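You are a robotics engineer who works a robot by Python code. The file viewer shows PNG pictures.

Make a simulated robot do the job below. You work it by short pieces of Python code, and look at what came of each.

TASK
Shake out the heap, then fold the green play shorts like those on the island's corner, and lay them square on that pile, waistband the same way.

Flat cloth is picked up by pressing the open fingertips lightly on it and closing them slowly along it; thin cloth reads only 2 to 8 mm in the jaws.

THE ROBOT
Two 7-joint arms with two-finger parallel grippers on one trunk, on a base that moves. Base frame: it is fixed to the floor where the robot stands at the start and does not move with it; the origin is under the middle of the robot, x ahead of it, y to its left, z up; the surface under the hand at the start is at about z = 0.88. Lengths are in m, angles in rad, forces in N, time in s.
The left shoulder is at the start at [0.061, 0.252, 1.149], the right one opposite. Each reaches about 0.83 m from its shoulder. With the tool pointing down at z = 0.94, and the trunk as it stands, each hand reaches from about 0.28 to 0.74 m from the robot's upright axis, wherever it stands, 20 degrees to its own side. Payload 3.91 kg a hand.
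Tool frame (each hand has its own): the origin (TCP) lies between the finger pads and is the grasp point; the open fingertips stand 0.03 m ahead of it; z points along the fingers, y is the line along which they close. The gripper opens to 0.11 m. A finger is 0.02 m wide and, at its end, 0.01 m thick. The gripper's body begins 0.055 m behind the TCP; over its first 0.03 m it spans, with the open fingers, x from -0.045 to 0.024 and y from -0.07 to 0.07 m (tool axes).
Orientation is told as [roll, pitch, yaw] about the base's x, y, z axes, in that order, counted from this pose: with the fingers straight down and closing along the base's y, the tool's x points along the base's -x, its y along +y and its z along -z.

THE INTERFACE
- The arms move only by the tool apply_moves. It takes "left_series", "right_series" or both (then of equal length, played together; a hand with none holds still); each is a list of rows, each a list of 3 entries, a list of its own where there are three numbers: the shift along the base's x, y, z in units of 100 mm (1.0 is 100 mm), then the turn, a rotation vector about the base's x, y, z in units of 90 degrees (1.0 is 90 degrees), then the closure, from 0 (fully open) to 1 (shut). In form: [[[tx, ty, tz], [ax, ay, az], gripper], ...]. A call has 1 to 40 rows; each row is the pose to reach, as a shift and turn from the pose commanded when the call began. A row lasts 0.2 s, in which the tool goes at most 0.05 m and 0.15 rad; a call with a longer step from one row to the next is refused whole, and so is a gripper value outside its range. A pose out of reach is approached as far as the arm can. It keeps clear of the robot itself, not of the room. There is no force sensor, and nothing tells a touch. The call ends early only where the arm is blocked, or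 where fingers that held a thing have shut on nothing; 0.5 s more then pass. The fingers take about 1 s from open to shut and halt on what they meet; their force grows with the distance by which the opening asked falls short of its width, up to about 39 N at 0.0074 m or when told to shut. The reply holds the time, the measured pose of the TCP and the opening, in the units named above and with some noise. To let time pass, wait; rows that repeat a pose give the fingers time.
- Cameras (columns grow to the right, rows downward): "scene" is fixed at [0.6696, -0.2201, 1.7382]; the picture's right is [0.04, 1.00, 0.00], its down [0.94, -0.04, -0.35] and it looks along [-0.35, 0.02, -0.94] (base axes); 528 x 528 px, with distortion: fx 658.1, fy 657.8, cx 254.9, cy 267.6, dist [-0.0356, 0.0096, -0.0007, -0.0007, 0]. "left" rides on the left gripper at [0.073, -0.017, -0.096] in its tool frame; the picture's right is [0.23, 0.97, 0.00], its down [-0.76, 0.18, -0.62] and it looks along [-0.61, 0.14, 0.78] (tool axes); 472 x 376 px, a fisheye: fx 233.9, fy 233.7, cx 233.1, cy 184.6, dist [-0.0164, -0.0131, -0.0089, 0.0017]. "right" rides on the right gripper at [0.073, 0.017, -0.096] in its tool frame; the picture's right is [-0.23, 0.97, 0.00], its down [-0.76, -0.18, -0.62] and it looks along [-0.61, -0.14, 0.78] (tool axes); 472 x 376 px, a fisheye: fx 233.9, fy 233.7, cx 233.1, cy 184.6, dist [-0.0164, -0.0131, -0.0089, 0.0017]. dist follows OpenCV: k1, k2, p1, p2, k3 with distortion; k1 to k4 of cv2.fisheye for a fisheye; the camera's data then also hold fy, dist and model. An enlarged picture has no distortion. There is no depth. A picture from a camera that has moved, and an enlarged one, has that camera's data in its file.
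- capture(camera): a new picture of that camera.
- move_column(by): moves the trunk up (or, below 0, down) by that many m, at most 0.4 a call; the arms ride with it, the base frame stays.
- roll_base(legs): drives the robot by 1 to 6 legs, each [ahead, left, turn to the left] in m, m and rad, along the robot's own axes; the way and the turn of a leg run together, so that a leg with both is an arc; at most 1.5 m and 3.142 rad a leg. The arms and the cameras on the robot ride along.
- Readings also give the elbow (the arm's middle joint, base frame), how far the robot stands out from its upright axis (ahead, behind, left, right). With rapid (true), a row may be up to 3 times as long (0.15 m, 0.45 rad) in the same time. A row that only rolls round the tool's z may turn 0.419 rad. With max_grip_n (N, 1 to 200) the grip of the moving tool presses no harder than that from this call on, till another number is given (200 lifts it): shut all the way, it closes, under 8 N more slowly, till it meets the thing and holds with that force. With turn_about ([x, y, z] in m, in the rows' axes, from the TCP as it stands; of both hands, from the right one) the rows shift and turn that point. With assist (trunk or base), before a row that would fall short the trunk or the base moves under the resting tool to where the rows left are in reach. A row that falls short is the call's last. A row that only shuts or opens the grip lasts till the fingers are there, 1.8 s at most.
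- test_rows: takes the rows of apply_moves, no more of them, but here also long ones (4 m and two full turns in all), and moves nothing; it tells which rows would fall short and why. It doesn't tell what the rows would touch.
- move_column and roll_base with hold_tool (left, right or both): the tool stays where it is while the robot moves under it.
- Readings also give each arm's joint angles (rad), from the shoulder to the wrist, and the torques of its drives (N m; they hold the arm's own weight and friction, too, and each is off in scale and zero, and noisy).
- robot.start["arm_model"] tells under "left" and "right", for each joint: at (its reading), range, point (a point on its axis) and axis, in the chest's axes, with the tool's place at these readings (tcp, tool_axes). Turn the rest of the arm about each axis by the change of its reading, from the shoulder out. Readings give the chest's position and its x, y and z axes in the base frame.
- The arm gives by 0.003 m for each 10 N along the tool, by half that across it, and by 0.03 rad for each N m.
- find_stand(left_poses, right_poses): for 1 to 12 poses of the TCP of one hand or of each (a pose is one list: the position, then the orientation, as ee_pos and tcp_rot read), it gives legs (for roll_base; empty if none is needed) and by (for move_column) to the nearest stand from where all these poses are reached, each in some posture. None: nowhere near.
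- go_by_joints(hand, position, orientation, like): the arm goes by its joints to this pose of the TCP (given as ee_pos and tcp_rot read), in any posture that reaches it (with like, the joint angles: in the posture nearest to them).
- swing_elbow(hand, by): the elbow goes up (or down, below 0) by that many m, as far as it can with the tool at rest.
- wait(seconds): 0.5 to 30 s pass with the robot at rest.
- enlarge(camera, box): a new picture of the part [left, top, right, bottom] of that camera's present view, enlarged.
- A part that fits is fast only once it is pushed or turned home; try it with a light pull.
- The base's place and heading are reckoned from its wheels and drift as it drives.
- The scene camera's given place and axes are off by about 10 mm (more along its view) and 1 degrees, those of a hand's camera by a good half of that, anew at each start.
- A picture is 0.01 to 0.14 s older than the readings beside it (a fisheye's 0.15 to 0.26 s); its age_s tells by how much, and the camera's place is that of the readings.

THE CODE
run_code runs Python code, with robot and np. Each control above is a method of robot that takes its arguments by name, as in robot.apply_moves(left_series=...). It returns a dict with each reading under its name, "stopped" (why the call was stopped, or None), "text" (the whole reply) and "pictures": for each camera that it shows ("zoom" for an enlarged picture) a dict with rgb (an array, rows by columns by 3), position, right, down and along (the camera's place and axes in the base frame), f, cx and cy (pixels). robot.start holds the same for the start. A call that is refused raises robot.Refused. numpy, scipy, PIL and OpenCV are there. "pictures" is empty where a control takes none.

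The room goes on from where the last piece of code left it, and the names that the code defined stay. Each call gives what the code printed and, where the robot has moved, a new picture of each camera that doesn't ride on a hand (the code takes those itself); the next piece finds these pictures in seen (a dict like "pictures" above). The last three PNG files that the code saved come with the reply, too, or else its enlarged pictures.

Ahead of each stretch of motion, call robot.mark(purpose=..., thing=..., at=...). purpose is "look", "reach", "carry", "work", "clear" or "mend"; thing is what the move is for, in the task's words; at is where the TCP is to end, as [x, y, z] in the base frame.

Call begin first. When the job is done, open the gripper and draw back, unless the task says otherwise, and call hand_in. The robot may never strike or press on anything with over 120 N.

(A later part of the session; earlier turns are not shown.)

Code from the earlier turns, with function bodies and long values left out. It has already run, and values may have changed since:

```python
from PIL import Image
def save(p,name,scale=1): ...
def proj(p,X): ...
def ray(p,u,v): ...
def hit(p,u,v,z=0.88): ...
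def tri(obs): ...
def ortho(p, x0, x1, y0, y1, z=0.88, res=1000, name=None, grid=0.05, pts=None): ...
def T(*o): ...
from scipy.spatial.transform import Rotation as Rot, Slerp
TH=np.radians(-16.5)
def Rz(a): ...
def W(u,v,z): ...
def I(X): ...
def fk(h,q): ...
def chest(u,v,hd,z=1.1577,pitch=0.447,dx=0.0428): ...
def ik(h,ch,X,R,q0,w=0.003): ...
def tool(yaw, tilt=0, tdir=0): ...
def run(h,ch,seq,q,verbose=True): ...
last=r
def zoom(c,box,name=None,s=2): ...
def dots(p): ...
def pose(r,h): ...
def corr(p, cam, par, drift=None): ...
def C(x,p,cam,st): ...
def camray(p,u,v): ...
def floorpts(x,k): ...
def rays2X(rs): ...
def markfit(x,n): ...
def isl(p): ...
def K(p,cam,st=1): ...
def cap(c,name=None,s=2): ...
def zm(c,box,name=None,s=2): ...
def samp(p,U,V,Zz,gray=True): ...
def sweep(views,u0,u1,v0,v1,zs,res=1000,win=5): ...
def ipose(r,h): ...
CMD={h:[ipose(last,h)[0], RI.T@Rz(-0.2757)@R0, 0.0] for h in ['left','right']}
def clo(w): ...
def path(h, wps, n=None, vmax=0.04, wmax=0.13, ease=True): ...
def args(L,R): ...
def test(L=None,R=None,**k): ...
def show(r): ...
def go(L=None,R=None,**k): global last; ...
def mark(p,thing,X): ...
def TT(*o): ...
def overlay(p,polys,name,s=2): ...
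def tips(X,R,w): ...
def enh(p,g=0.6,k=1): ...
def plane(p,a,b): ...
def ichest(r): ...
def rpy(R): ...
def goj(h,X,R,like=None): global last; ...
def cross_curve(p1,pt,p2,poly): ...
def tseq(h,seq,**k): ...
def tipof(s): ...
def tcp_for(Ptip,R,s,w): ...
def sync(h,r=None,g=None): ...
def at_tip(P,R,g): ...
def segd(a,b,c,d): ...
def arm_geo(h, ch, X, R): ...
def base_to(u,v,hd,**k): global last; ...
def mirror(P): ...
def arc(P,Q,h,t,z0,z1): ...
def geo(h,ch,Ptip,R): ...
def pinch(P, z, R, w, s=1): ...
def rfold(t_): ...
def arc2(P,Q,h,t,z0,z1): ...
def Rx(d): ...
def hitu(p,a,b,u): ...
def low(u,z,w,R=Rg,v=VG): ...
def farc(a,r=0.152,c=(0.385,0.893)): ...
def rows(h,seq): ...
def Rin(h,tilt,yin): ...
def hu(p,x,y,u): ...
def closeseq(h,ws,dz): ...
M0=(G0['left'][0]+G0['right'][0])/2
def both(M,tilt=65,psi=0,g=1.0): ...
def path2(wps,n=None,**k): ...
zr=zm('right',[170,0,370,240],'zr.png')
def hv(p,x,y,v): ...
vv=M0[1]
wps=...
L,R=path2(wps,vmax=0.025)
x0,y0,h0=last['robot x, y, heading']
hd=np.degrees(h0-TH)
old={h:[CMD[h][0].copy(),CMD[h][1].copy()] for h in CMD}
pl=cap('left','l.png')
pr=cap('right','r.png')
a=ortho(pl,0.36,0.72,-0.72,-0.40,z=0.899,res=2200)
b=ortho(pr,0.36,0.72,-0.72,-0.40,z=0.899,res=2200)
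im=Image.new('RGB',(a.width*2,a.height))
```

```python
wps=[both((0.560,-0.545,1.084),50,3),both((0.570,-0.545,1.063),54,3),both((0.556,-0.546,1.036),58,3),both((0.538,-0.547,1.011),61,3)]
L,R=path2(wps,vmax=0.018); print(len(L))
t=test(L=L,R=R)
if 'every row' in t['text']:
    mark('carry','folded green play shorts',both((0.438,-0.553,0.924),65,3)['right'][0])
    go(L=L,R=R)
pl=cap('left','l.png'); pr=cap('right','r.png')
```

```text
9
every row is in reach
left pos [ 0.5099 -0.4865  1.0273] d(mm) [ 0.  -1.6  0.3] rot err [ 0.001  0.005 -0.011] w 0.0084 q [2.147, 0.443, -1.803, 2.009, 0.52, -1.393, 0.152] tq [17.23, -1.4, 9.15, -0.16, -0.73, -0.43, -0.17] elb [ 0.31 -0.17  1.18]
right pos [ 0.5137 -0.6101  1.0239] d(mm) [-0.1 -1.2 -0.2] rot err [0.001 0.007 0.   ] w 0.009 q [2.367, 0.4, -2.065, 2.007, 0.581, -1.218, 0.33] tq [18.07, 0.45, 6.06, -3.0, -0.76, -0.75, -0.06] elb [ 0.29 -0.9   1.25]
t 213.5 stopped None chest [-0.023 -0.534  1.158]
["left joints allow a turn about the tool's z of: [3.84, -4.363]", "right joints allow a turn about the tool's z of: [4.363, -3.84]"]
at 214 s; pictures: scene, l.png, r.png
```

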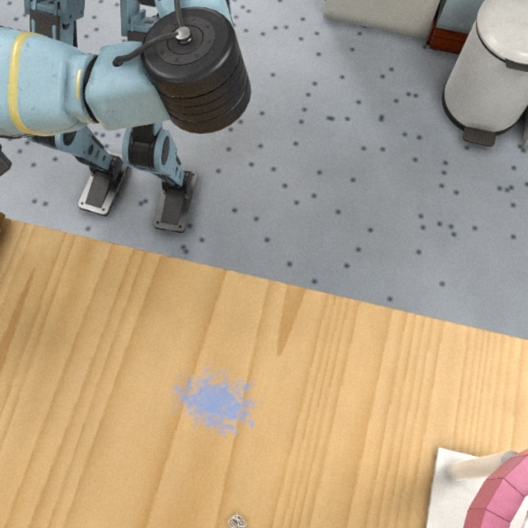

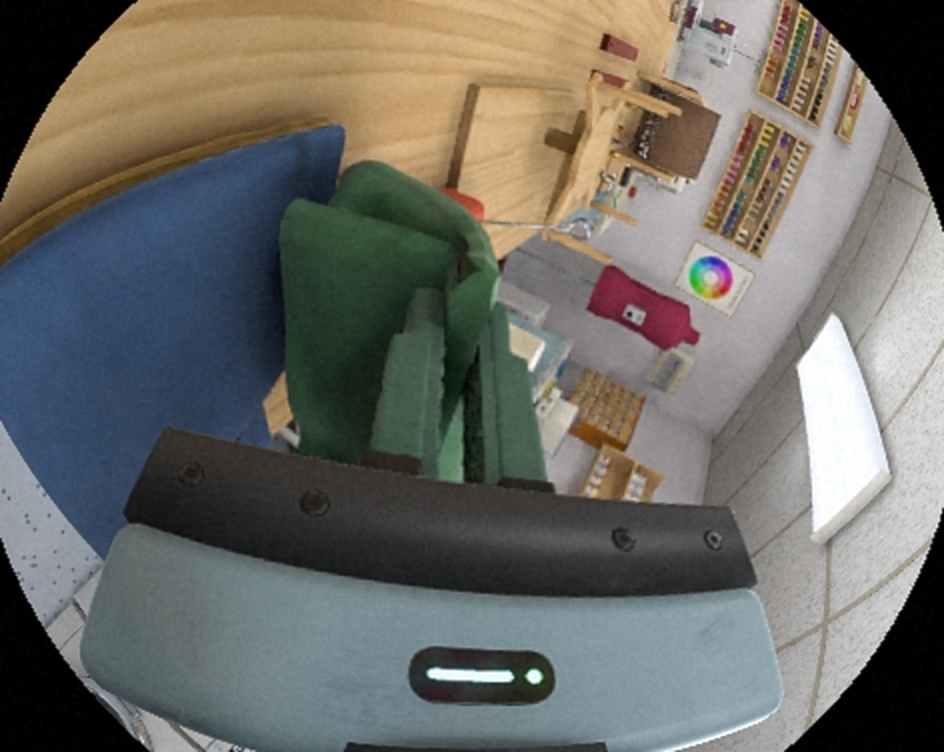

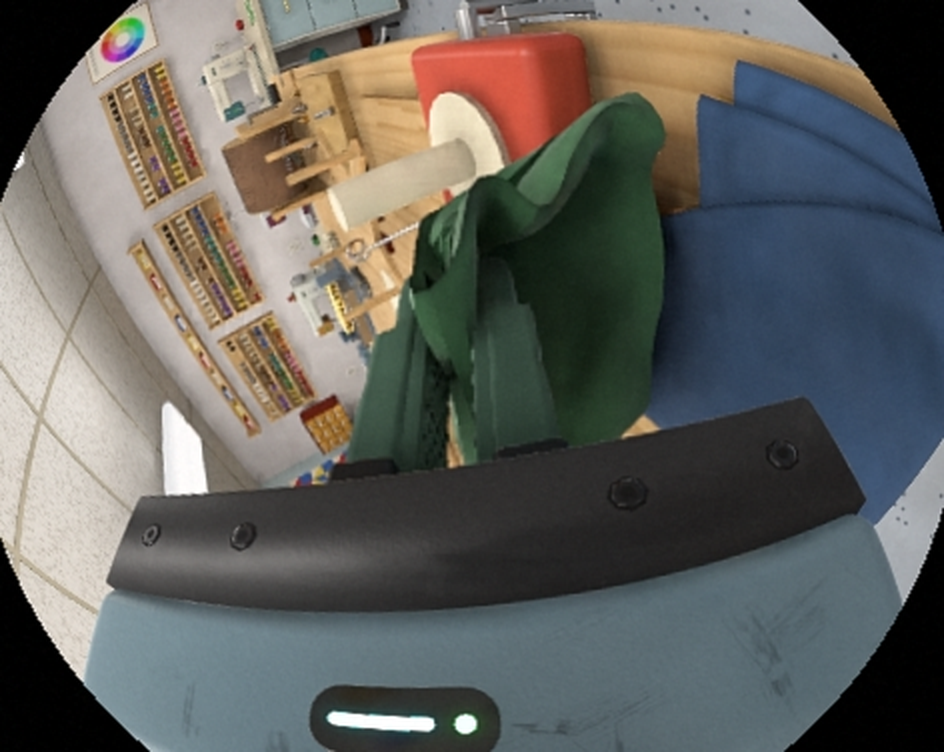

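```python
zl=zm('left',[110,40,280,240],'zl.png'); zr=zm('right',[190,10,390,240],'zr.png')
print('L band end',hv(pl,345,175,-0.475),np.round(hit(pl,340/2,180/2,0.905),3),'hem',hv(pl,292,200,-0.485))
print('R hem',hv(pr,645,97,-0.64),hv(pr,663,135,-0.64))
```

```text
L band end [ 0.5752 -0.475   0.9245] [ 0.594 -0.488  0.905] hem [ 0.5542 -0.485   0.9121]
R hem [ 0.5786 -0.64    0.8809] [ 0.5298 -0.64    0.9304]
at 214 s; pictures: zl.png, zr.png
```

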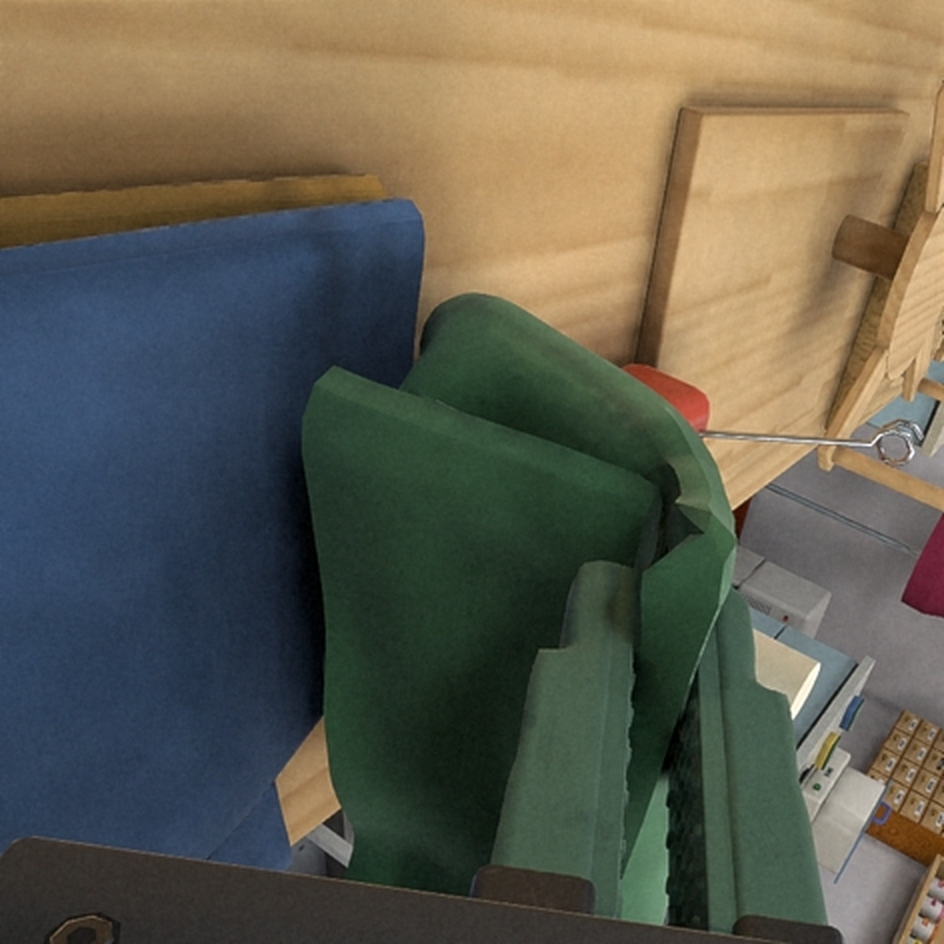

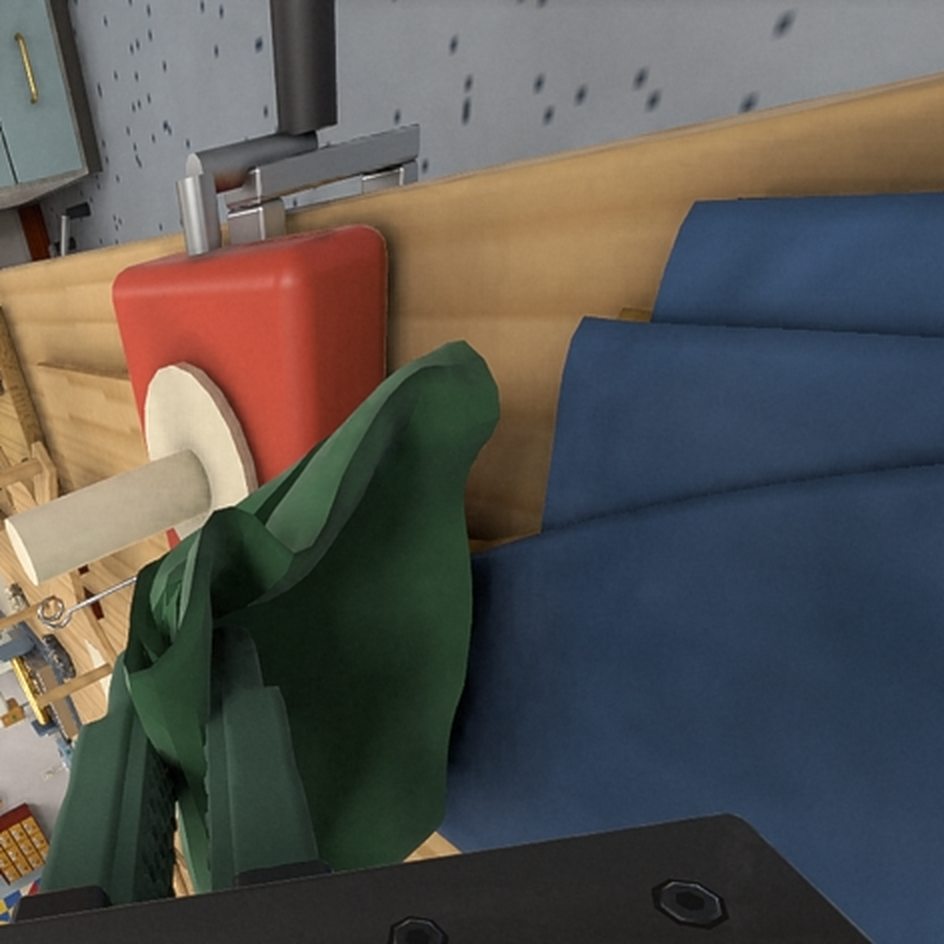

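```python
wps=[both((0.512,-0.548,1.003),63,3),both((0.485,-0.549,0.982),65,3),both((0.458,-0.551,0.954),65,3),both((0.439,-0.552,0.927),65,3)]
L,R=path2(wps,vmax=0.018); print(len(L))
t=test(L=L,R=R)
if 'every row' in t['text']:
    go(L=L,R=R)
pl=cap('left','l.png'); pr=cap('right','r.png'); zs=zm('scene',[0,150,160,370],'zs.png')
```

```text
10
every row is in reach
left pos [ 0.4096 -0.4916  0.9414] d(mm) [-0.3 -1.6  0.3] rot err [-0.003  0.006 -0.009] w 0.0084 q [1.965, 0.358, -1.977, 2.241, 0.204, -1.709, 0.407] tq [14.63, -1.27, 7.85, 2.61, -0.82, -0.35, -0.12] elb [ 0.32 -0.2   1.12]
right pos [ 0.4134 -0.615   0.9377] d(mm) [-0.5 -1.  -0.5] rot err [0.003 0.004 0.001] w 0.009 q [2.18, 0.335, -2.21, 2.272, 0.25, -1.581, 0.616] tq [15.68, -0.77, 4.99, 0.49, -0.57, -0.91, 0.01] elb [ 0.31 -0.88  1.18]
t 216.5 stopped None chest [-0.023 -0.534  1.158]
["left joints allow a turn about the tool's z of: [2.269, -4.189]", "right joints allow a turn about the tool's z of: [4.189, -4.014]"]
at 216 s; pictures: scene, l.png, r.png, zs.png
```

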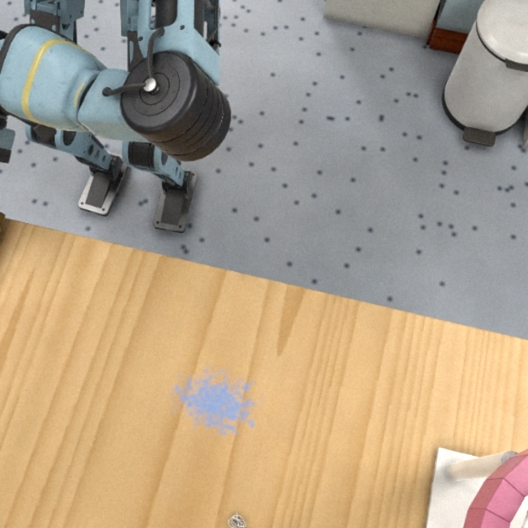

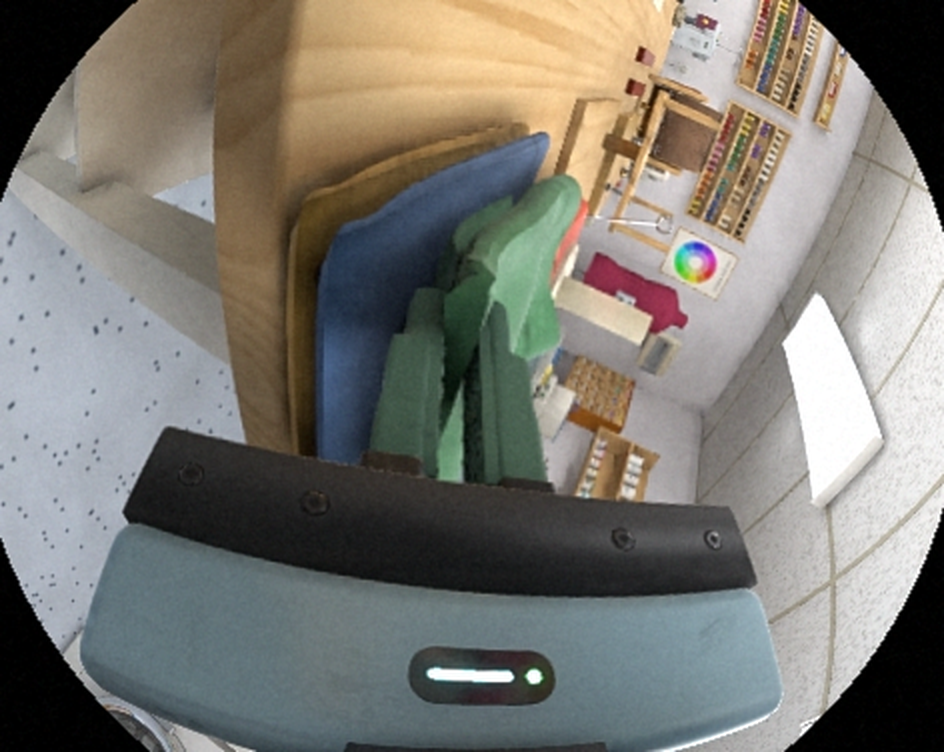

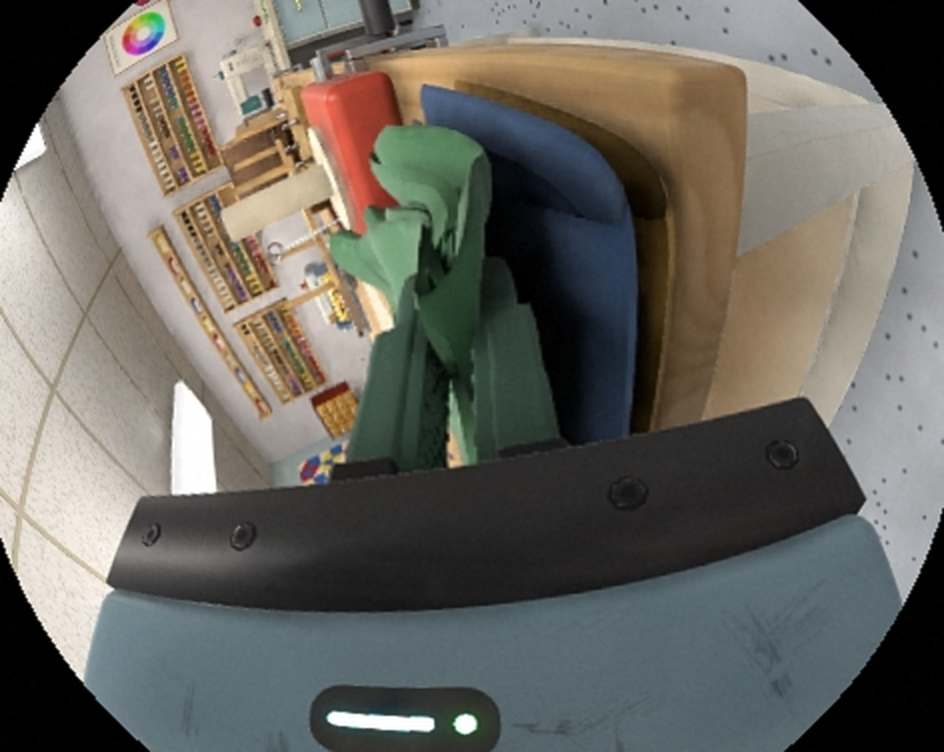

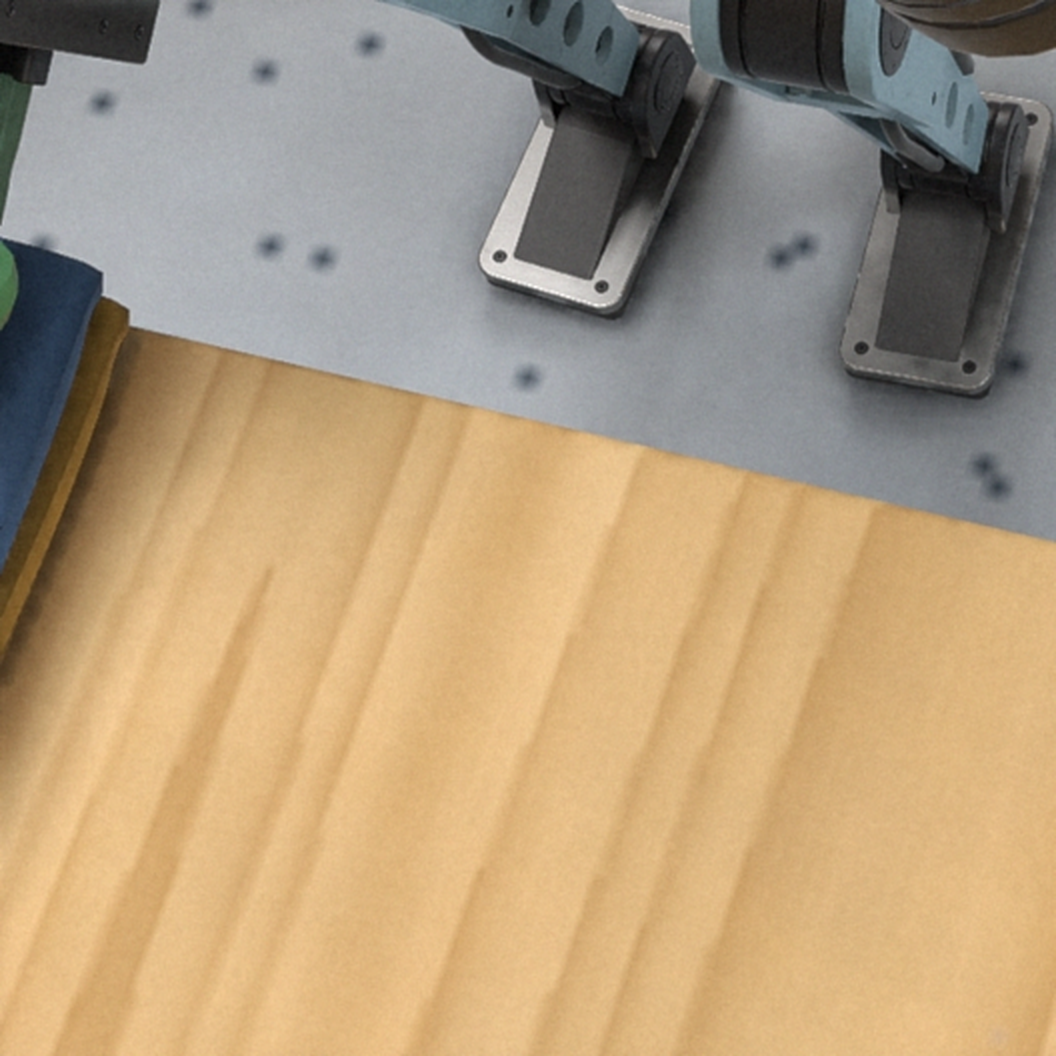

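```python
zl=zm('left',[180,40,320,200],'zl.png'); zr=zm('right',[140,20,300,180],'zr.png')
print('w1',hv(pl,547,134,-0.458), hu(pl,547,134,0.596),'green band left end',hu(pl,565,176,0.585),hu(pl,535,185,0.57))
print('green hem left',hu(pl,507,198,0.52))
print('blue hem',hu(pr,423,86,0.517),'green hem right',hu(pr,385,128,0.515),hu(pr,430,126,0.47))
print('scene: green corner',np.round(hit(zs,12/2,270/2,0.935),3),'blue corner',np.round(hit(zs,100/2,275/2,0.90),3))
```

```text
w1 [ 0.5827 -0.458   0.9034] [ 0.596  -0.4607  0.9001] green band left end [ 0.585  -0.4793  0.9202] [ 0.57   -0.4866  0.9081]
green hem left [ 0.52   -0.4811  0.9089]
blue hem [ 0.517  -0.6649  0.8945] green hem right [ 0.515  -0.6525  0.915 ] [ 0.47   -0.6574  0.9123]
scene: green corner [ 0.417 -0.461  0.935] blue corner [ 0.4   -0.455  0.9  ]
at 216 s; pictures: zl.png, zr.png
```

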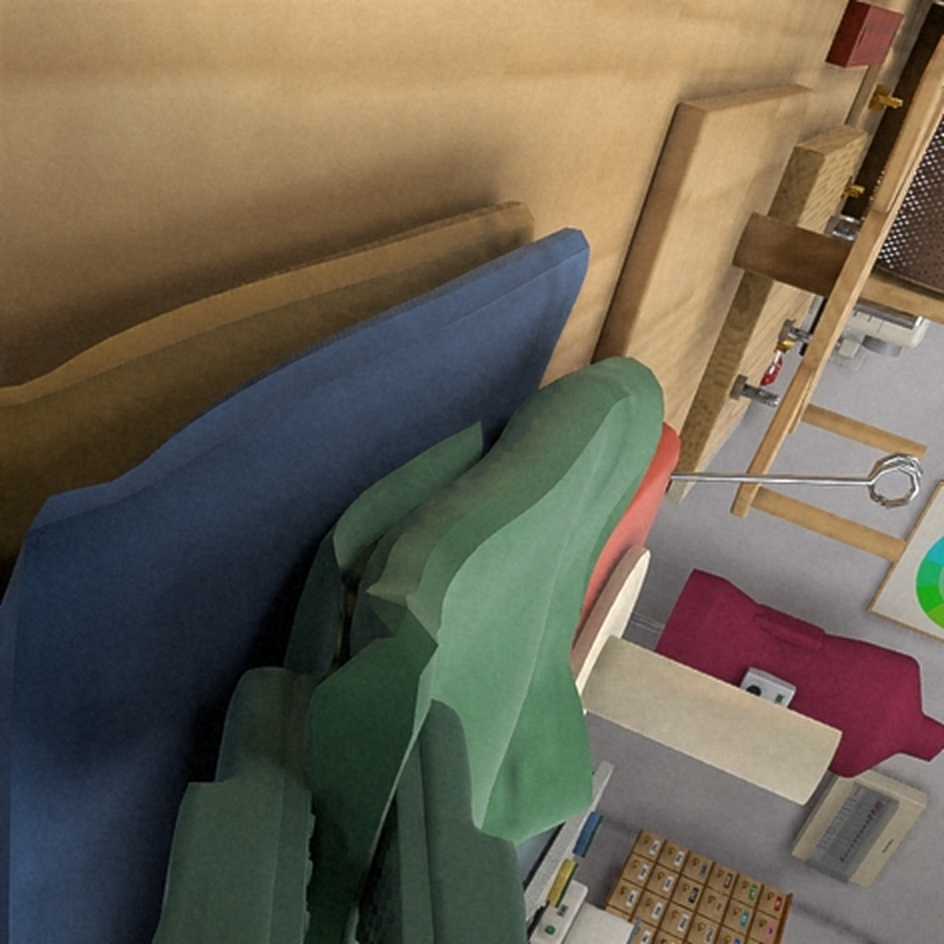

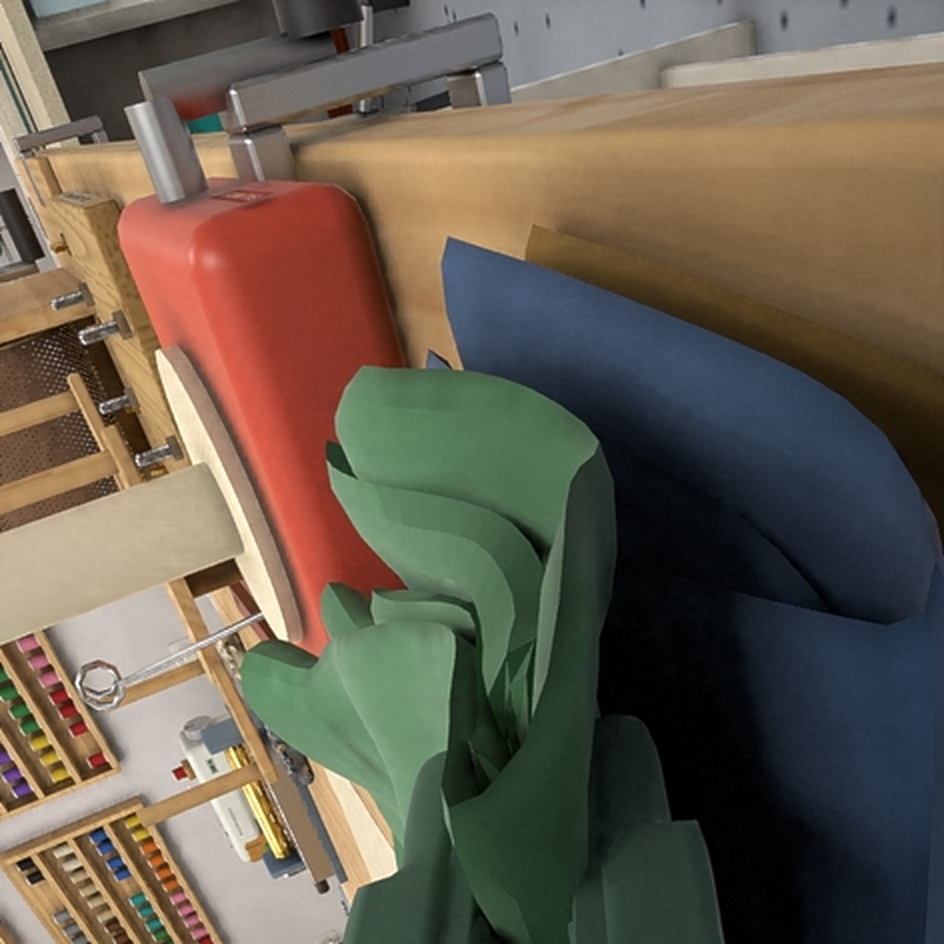

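```python
def lowtip(h):
    X,R_,_=CMD[h]; n=R_[:,1]*np.sign(R_[2,1]); return X+0.03*R_[:,2]-n*0.0045
def exitseq(h,sg):
    P=lowtip(h); R_=CMD[h][1]; out=[]
    for du,dv,dz,w in [(0,0,-0.002,0.016),(0,0,-0.004,0.028),(0,0,-0.004,0.042),(-0.001,0.004,-0.004,0.05),(-0.006,0.014,-0.004,0.052),(-0.014,0.026,-0.004,0.052),(-0.025,0.038,-0.004,0.052),(-0.039,0.048,-0.004,0.052),(-0.052,0.055,-0.002,0.052),(-0.06,0.06,0.003,0.052)]:
        out.append(low(P[0]+du,P[2]+dz,w,R_,P[1]+sg*dv))
    return out
print(lowtip('left'),lowtip('right'))
L=exitseq('left',1); R=exitseq('right',-1)
t=test(L=L,R=R)
if 'every row' in t['text']:
    mark('clear','folded green play shorts',R[-1][0])
    go(L=L,R=R)
pl=cap('left','l.png'); pr=cap('right','r.png'); zs=zm('scene',[0,150,160,370],'zs.png')
```

```text
[ 0.43511978 -0.49176827  0.92437477] [ 0.43908592 -0.61223173  0.92146846]
right hand would fall short: row 10 (row 10: joint 4 at its end (1 is at the shoulder); short by 0.008 m and 0.0 rad; the last pose is in reach with the trunk moved by 0.05 m; with assist the robot looks for a place from which the rows are in reach)
at 216 s; pictures: scene, l.png, r.png, zs.png
```

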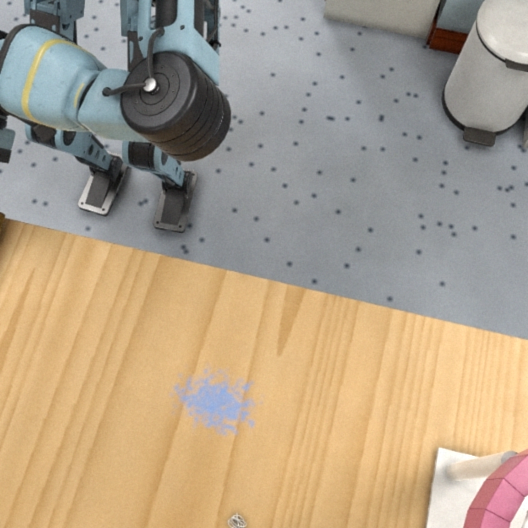

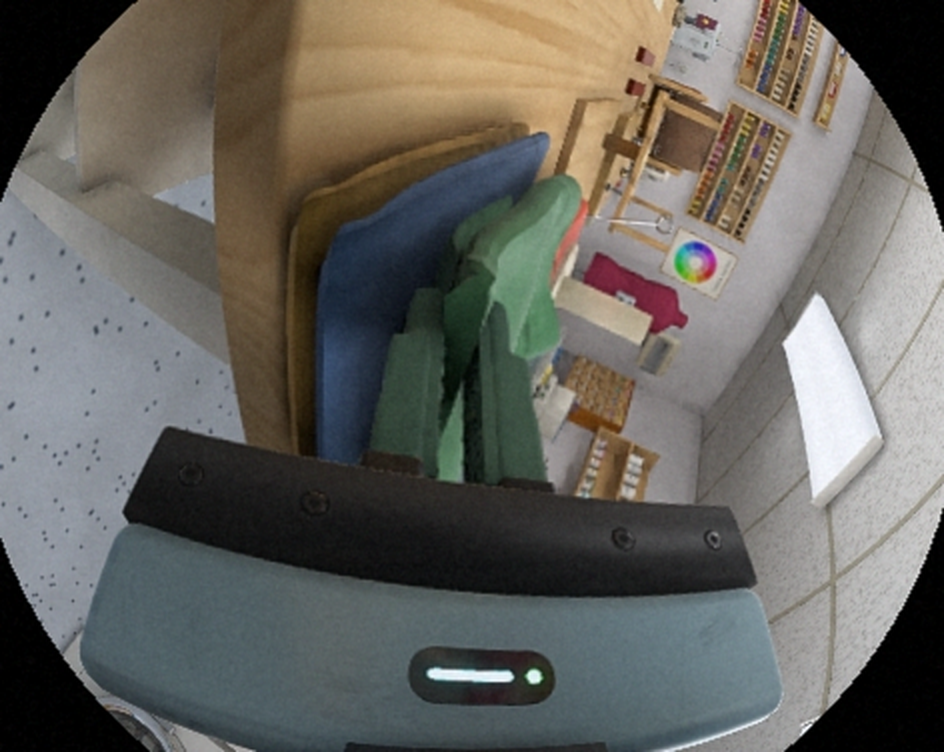

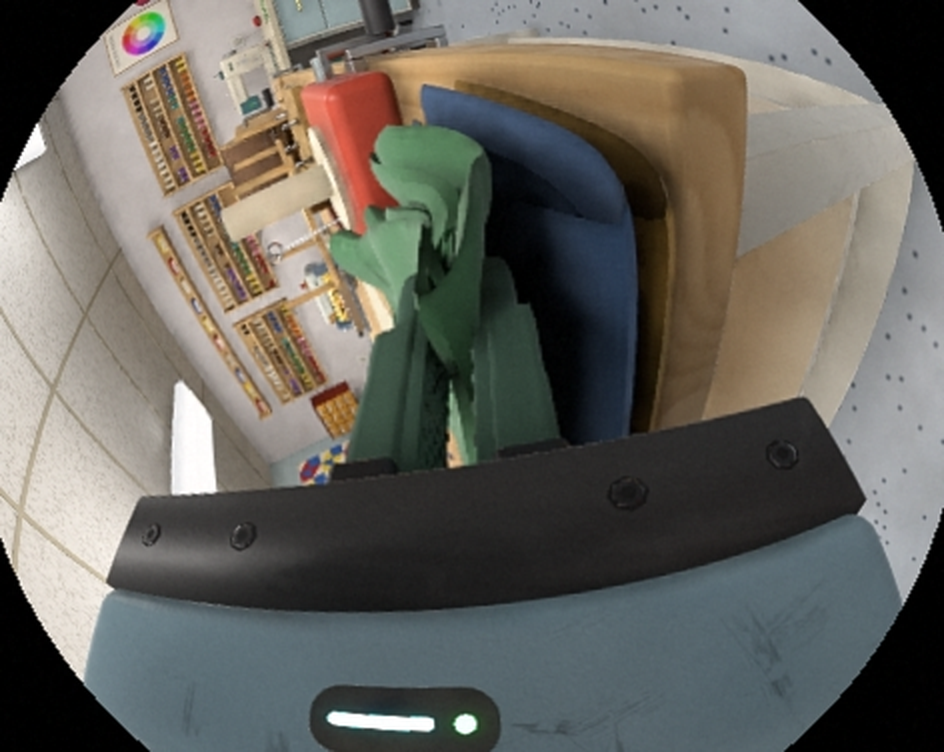

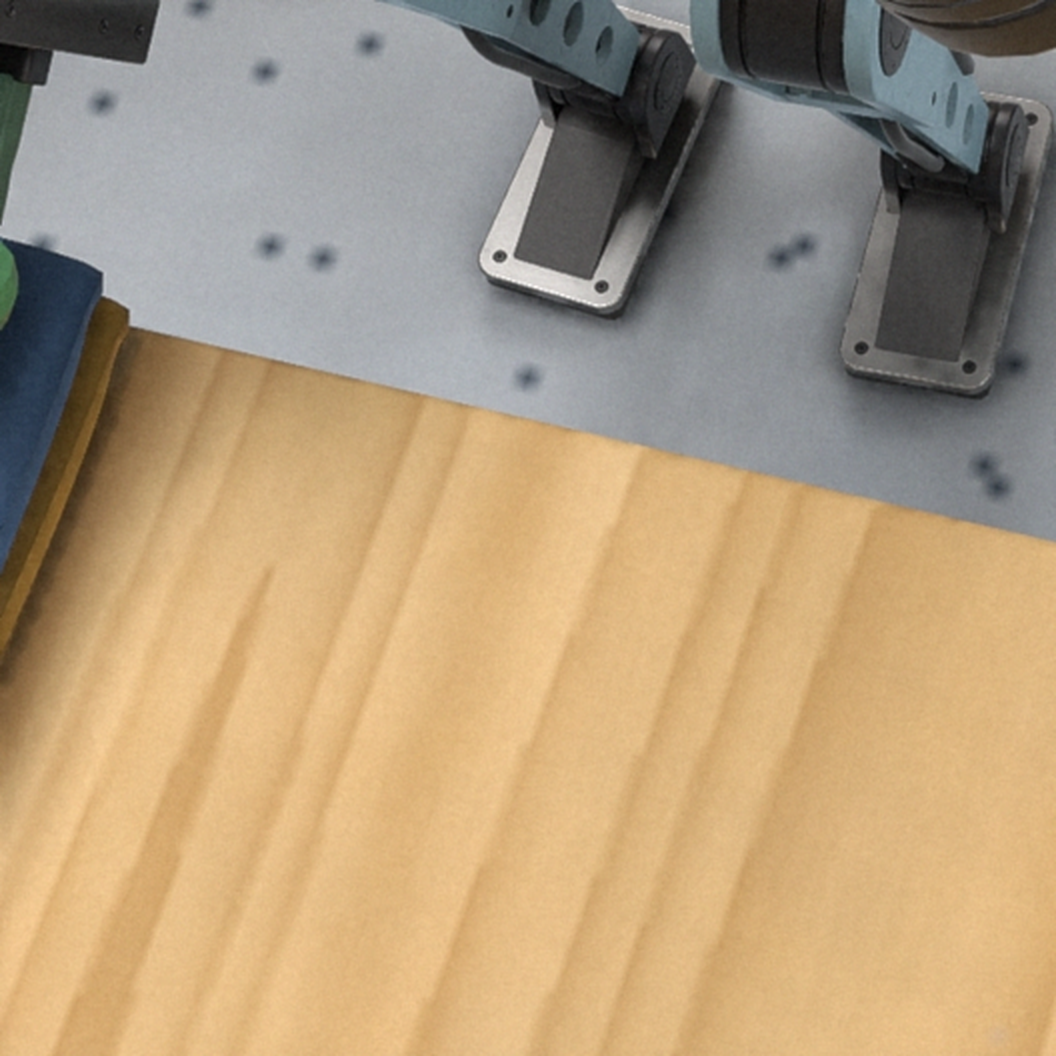

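```python
def exitseq(h,sg):
    P=lowtip(h); R0_=CMD[h][1]; out=[]
    for du,dv,dz,w,tl in [(0,0,-0.002,0.016,65),(0,0,-0.004,0.028,65),(0,0,-0.004,0.042,65),(-0.001,0.004,-0.004,0.05,65),(-0.006,0.014,-0.004,0.052,65),(-0.014,0.026,-0.004,0.052,65),(-0.025,0.038,-0.004,0.052,64),(-0.039,0.048,-0.004,0.054,61),(-0.053,0.056,-0.002,0.056,57),(-0.063,0.062,0.01,0.06,52),(-0.068,0.066,0.032,0.065,47),(-0.069,0.068,0.06,0.07,42),(-0.068,0.068,0.09,0.075,38),(-0.066,0.068,0.118,0.08,35),(-0.064,0.068,0.137,0.085,33),(-0.063,0.068,0.144,0.085,32)]:
        R_=Rot.from_rotvec(np.array([0,1,0])*np.radians(65-tl)).as_matrix()@R0_
        out.append(low(P[0]+du,P[2]+dz,w,R_,P[1]+sg*dv))
    return out
L=exitseq('left',1); R=exitseq('right',-1)
t=test(L=L,R=R)
if 'every row' in t['text']:
    mark('clear','folded green play shorts',R[-1][0])
    go(L=L,R=R)
    pl=cap('left','l.png'); pr=cap('right','r.png'); zs=zm('scene',[0,150,160,370],'zs.png')
```

```text
every row is in reach
left pos [ 0.3914 -0.4244  1.1168] d(mm) [-0.9 -1.3  0.5] rot err [ 0.     0.001 -0.008] w 0.0853 q [2.361, 0.667, -1.499, 2.204, 1.403, -1.562, -0.063] tq [14.37, -2.51, 8.08, -1.68, -0.5, 0.04, -0.11] elb [ 0.27 -0.11  1.25]
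right pos [ 0.3959 -0.6813  1.1134] d(mm) [-0.3 -0.4 -0. ] rot err [ 0.002  0.005 -0.002] w 0.0853 q [2.648, 0.719, -1.841, 2.206, 1.496, -1.286, -0.127] tq [13.41, -2.15, 5.54, -4.41, -0.55, 0.03, 0.06] elb [ 0.21 -0.99  1.3 ]
t 220.1 stopped None chest [-0.023 -0.534  1.159]
["left joints allow a turn about the tool's z of: [2.967, -3.142]", "right joints allow a turn about the tool's z of: [3.142, -2.793]"]
at 220 s; pictures: scene, l.png, r.png, zs.png
```

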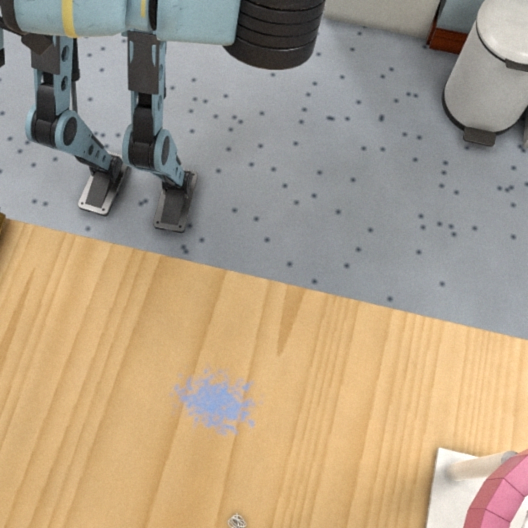

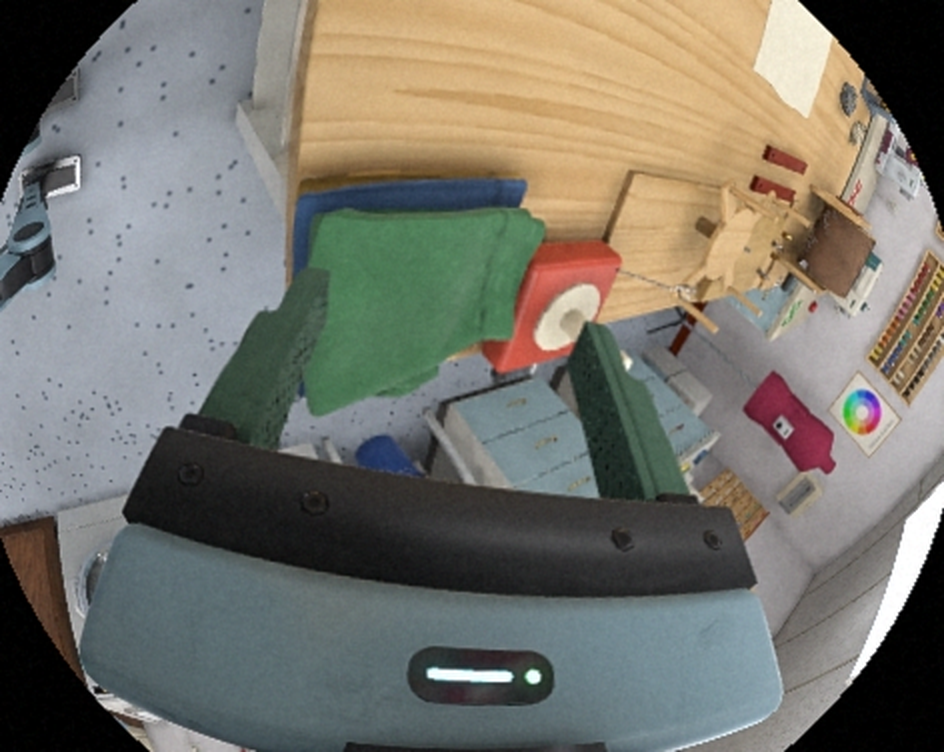

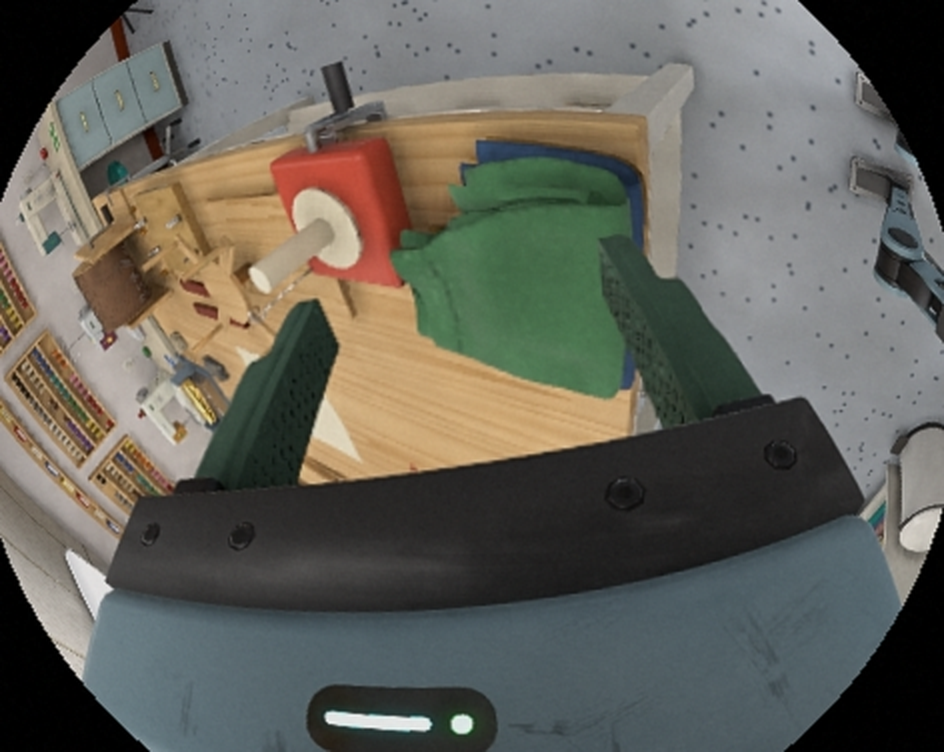

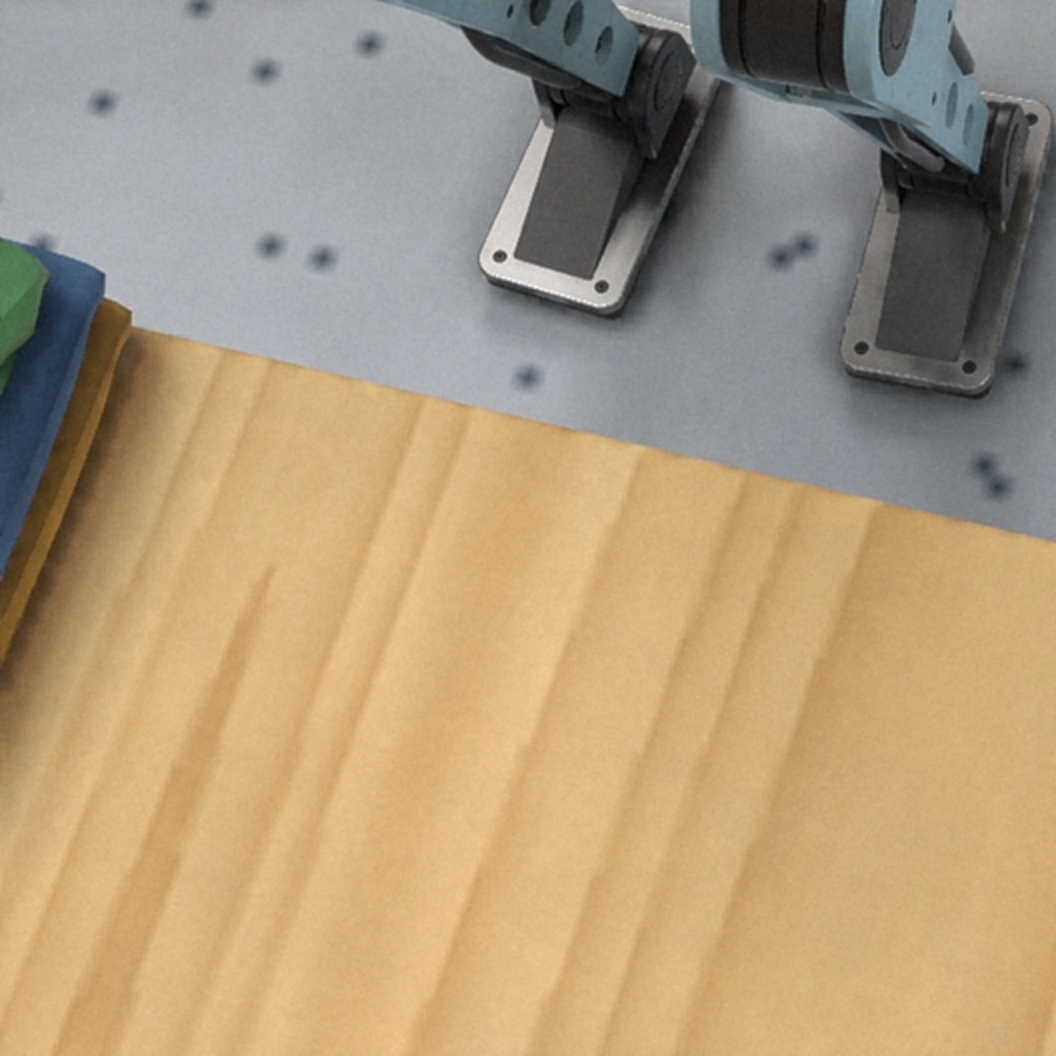

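```python
zl=zm('left',[130,70,290,220],'zl.png'); zr=zm('right',[180,55,340,210],'zr.png')
a=ortho(zl,0.36,0.66,-0.70,-0.42,z=0.925,res=2600); b=ortho(zr,0.36,0.66,-0.70,-0.42,z=0.925,res=2600)
im=Image.new('RGB',(a.width*2,a.height)); im.paste(a,(0,0)); im.paste(b,(a.width,0)); im.save('o.png')
```

```text
at 220 s; pictures: zl.png, zr.png, o.png
```

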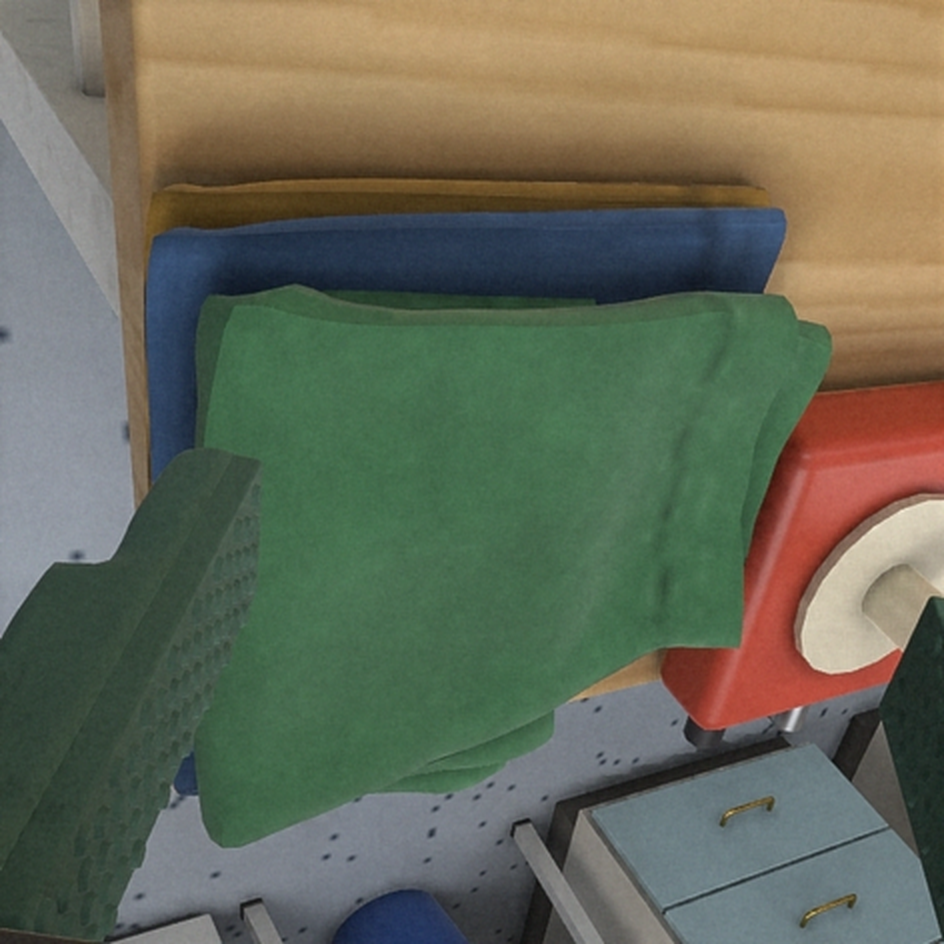

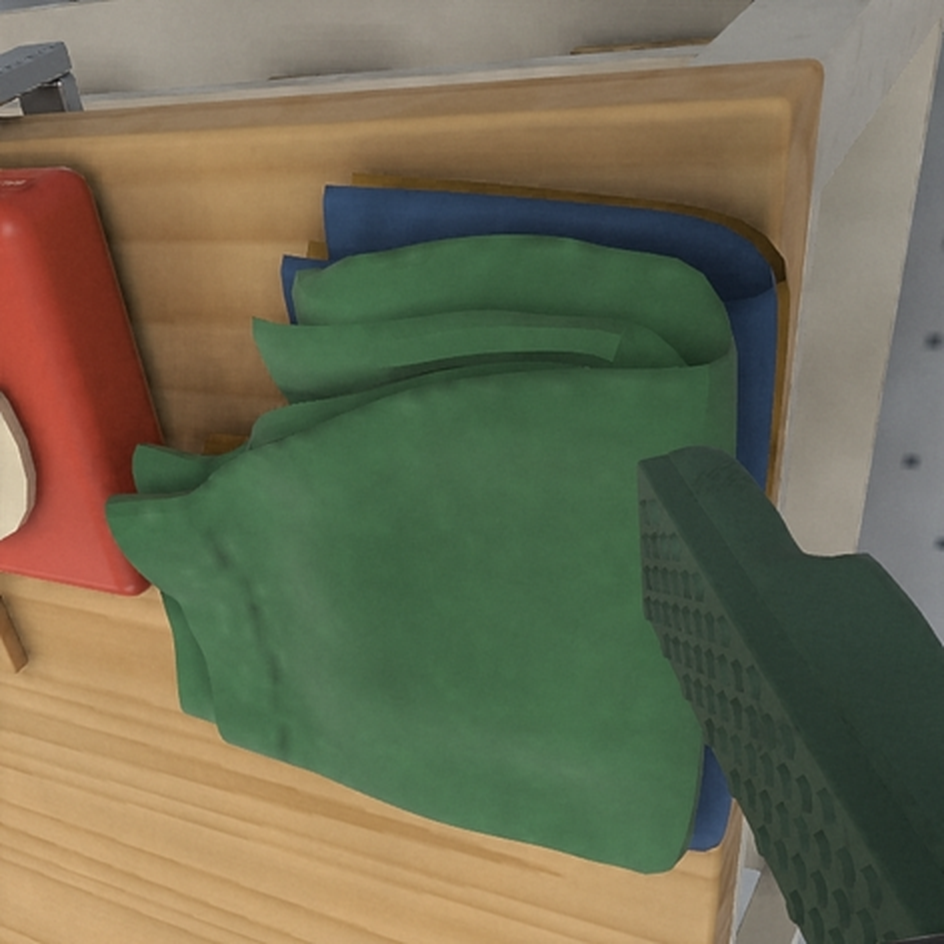

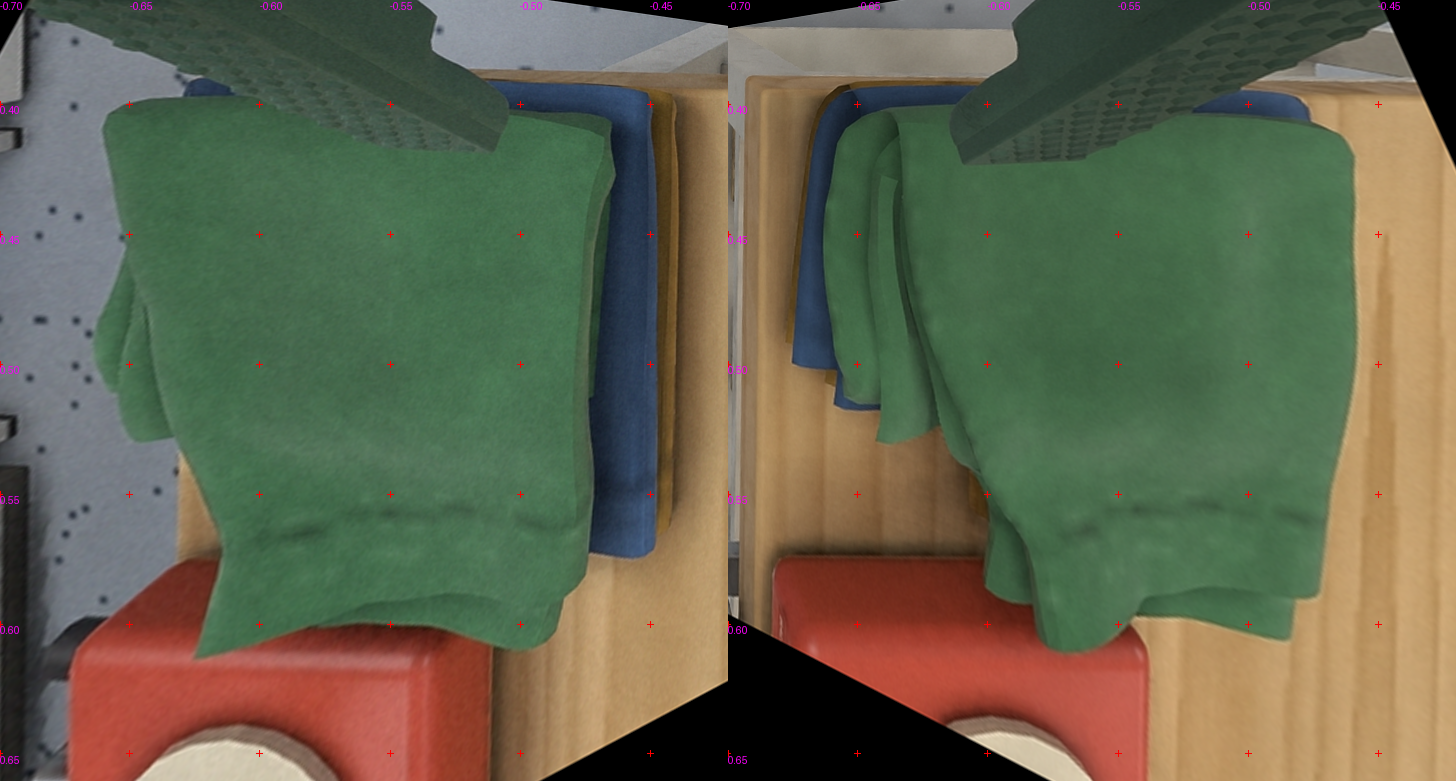

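```python
pts=dict(g_fold_left=((212,298),(682,862)),g_band_left_top=((790,298),(222,740)),g_band_left_low=((828,335),(183,710)),g_band_right_top=((742,647),(108,497)),g_hem_up=((552,738),(253,318)),g_fold_right=((225,845),(705,366)),b_fold_left=((153,238),(722,845)))
Q={}
for k,(a,b) in pts.items():
    Q[k],e=TT((zl,*a),(zr,*b)); print(k,Q[k],np.round(e,1).tolist())
print('blue band left',np.round(hit(zl,783/2,212/2,0.90),4),'blue hem',np.round(hit(zr,326/2,186/2,0.895),4),np.round(hit(zr,283/2,257/2,0.897),4))
z2=zm('right',[190,95,250,180],'zr.png'); z3=zm('left',[235,95,290,185],'zl.png')
```

```text
g_fold_left [ 0.4085 -0.4669  0.9227] [[0.4, 0.0], [0.3, 0.0]]
g_band_left_top [ 0.5859 -0.4761  0.9261] [[3.2, 0.9], [2.5, -0.7]]
g_band_left_low [ 0.6025 -0.4881  0.9278] [[0.0, 0.0], [0.0, -0.0]]
g_band_right_top [ 0.5837 -0.5959  0.9502] [[-3.5, -1.1], [-4.1, 1.4]]
g_hem_up [ 0.5268 -0.6445  0.9288] [[-0.4, -0.1], [-0.6, 0.2]]
g_fold_right [ 0.4025 -0.6413  0.9389] [[2.6, -0.2], [4.0, -0.3]]
b_fold_left [ 0.4005 -0.4602  0.905 ] [[0.2, 0.0], [0.1, 0.0]]
blue band left [ 0.5947 -0.4602  0.9   ] blue hem [ 0.5181 -0.6658  0.895 ] [ 0.5349 -0.6482  0.897 ]
at 220 s; pictures: zr.png, zl.png
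```

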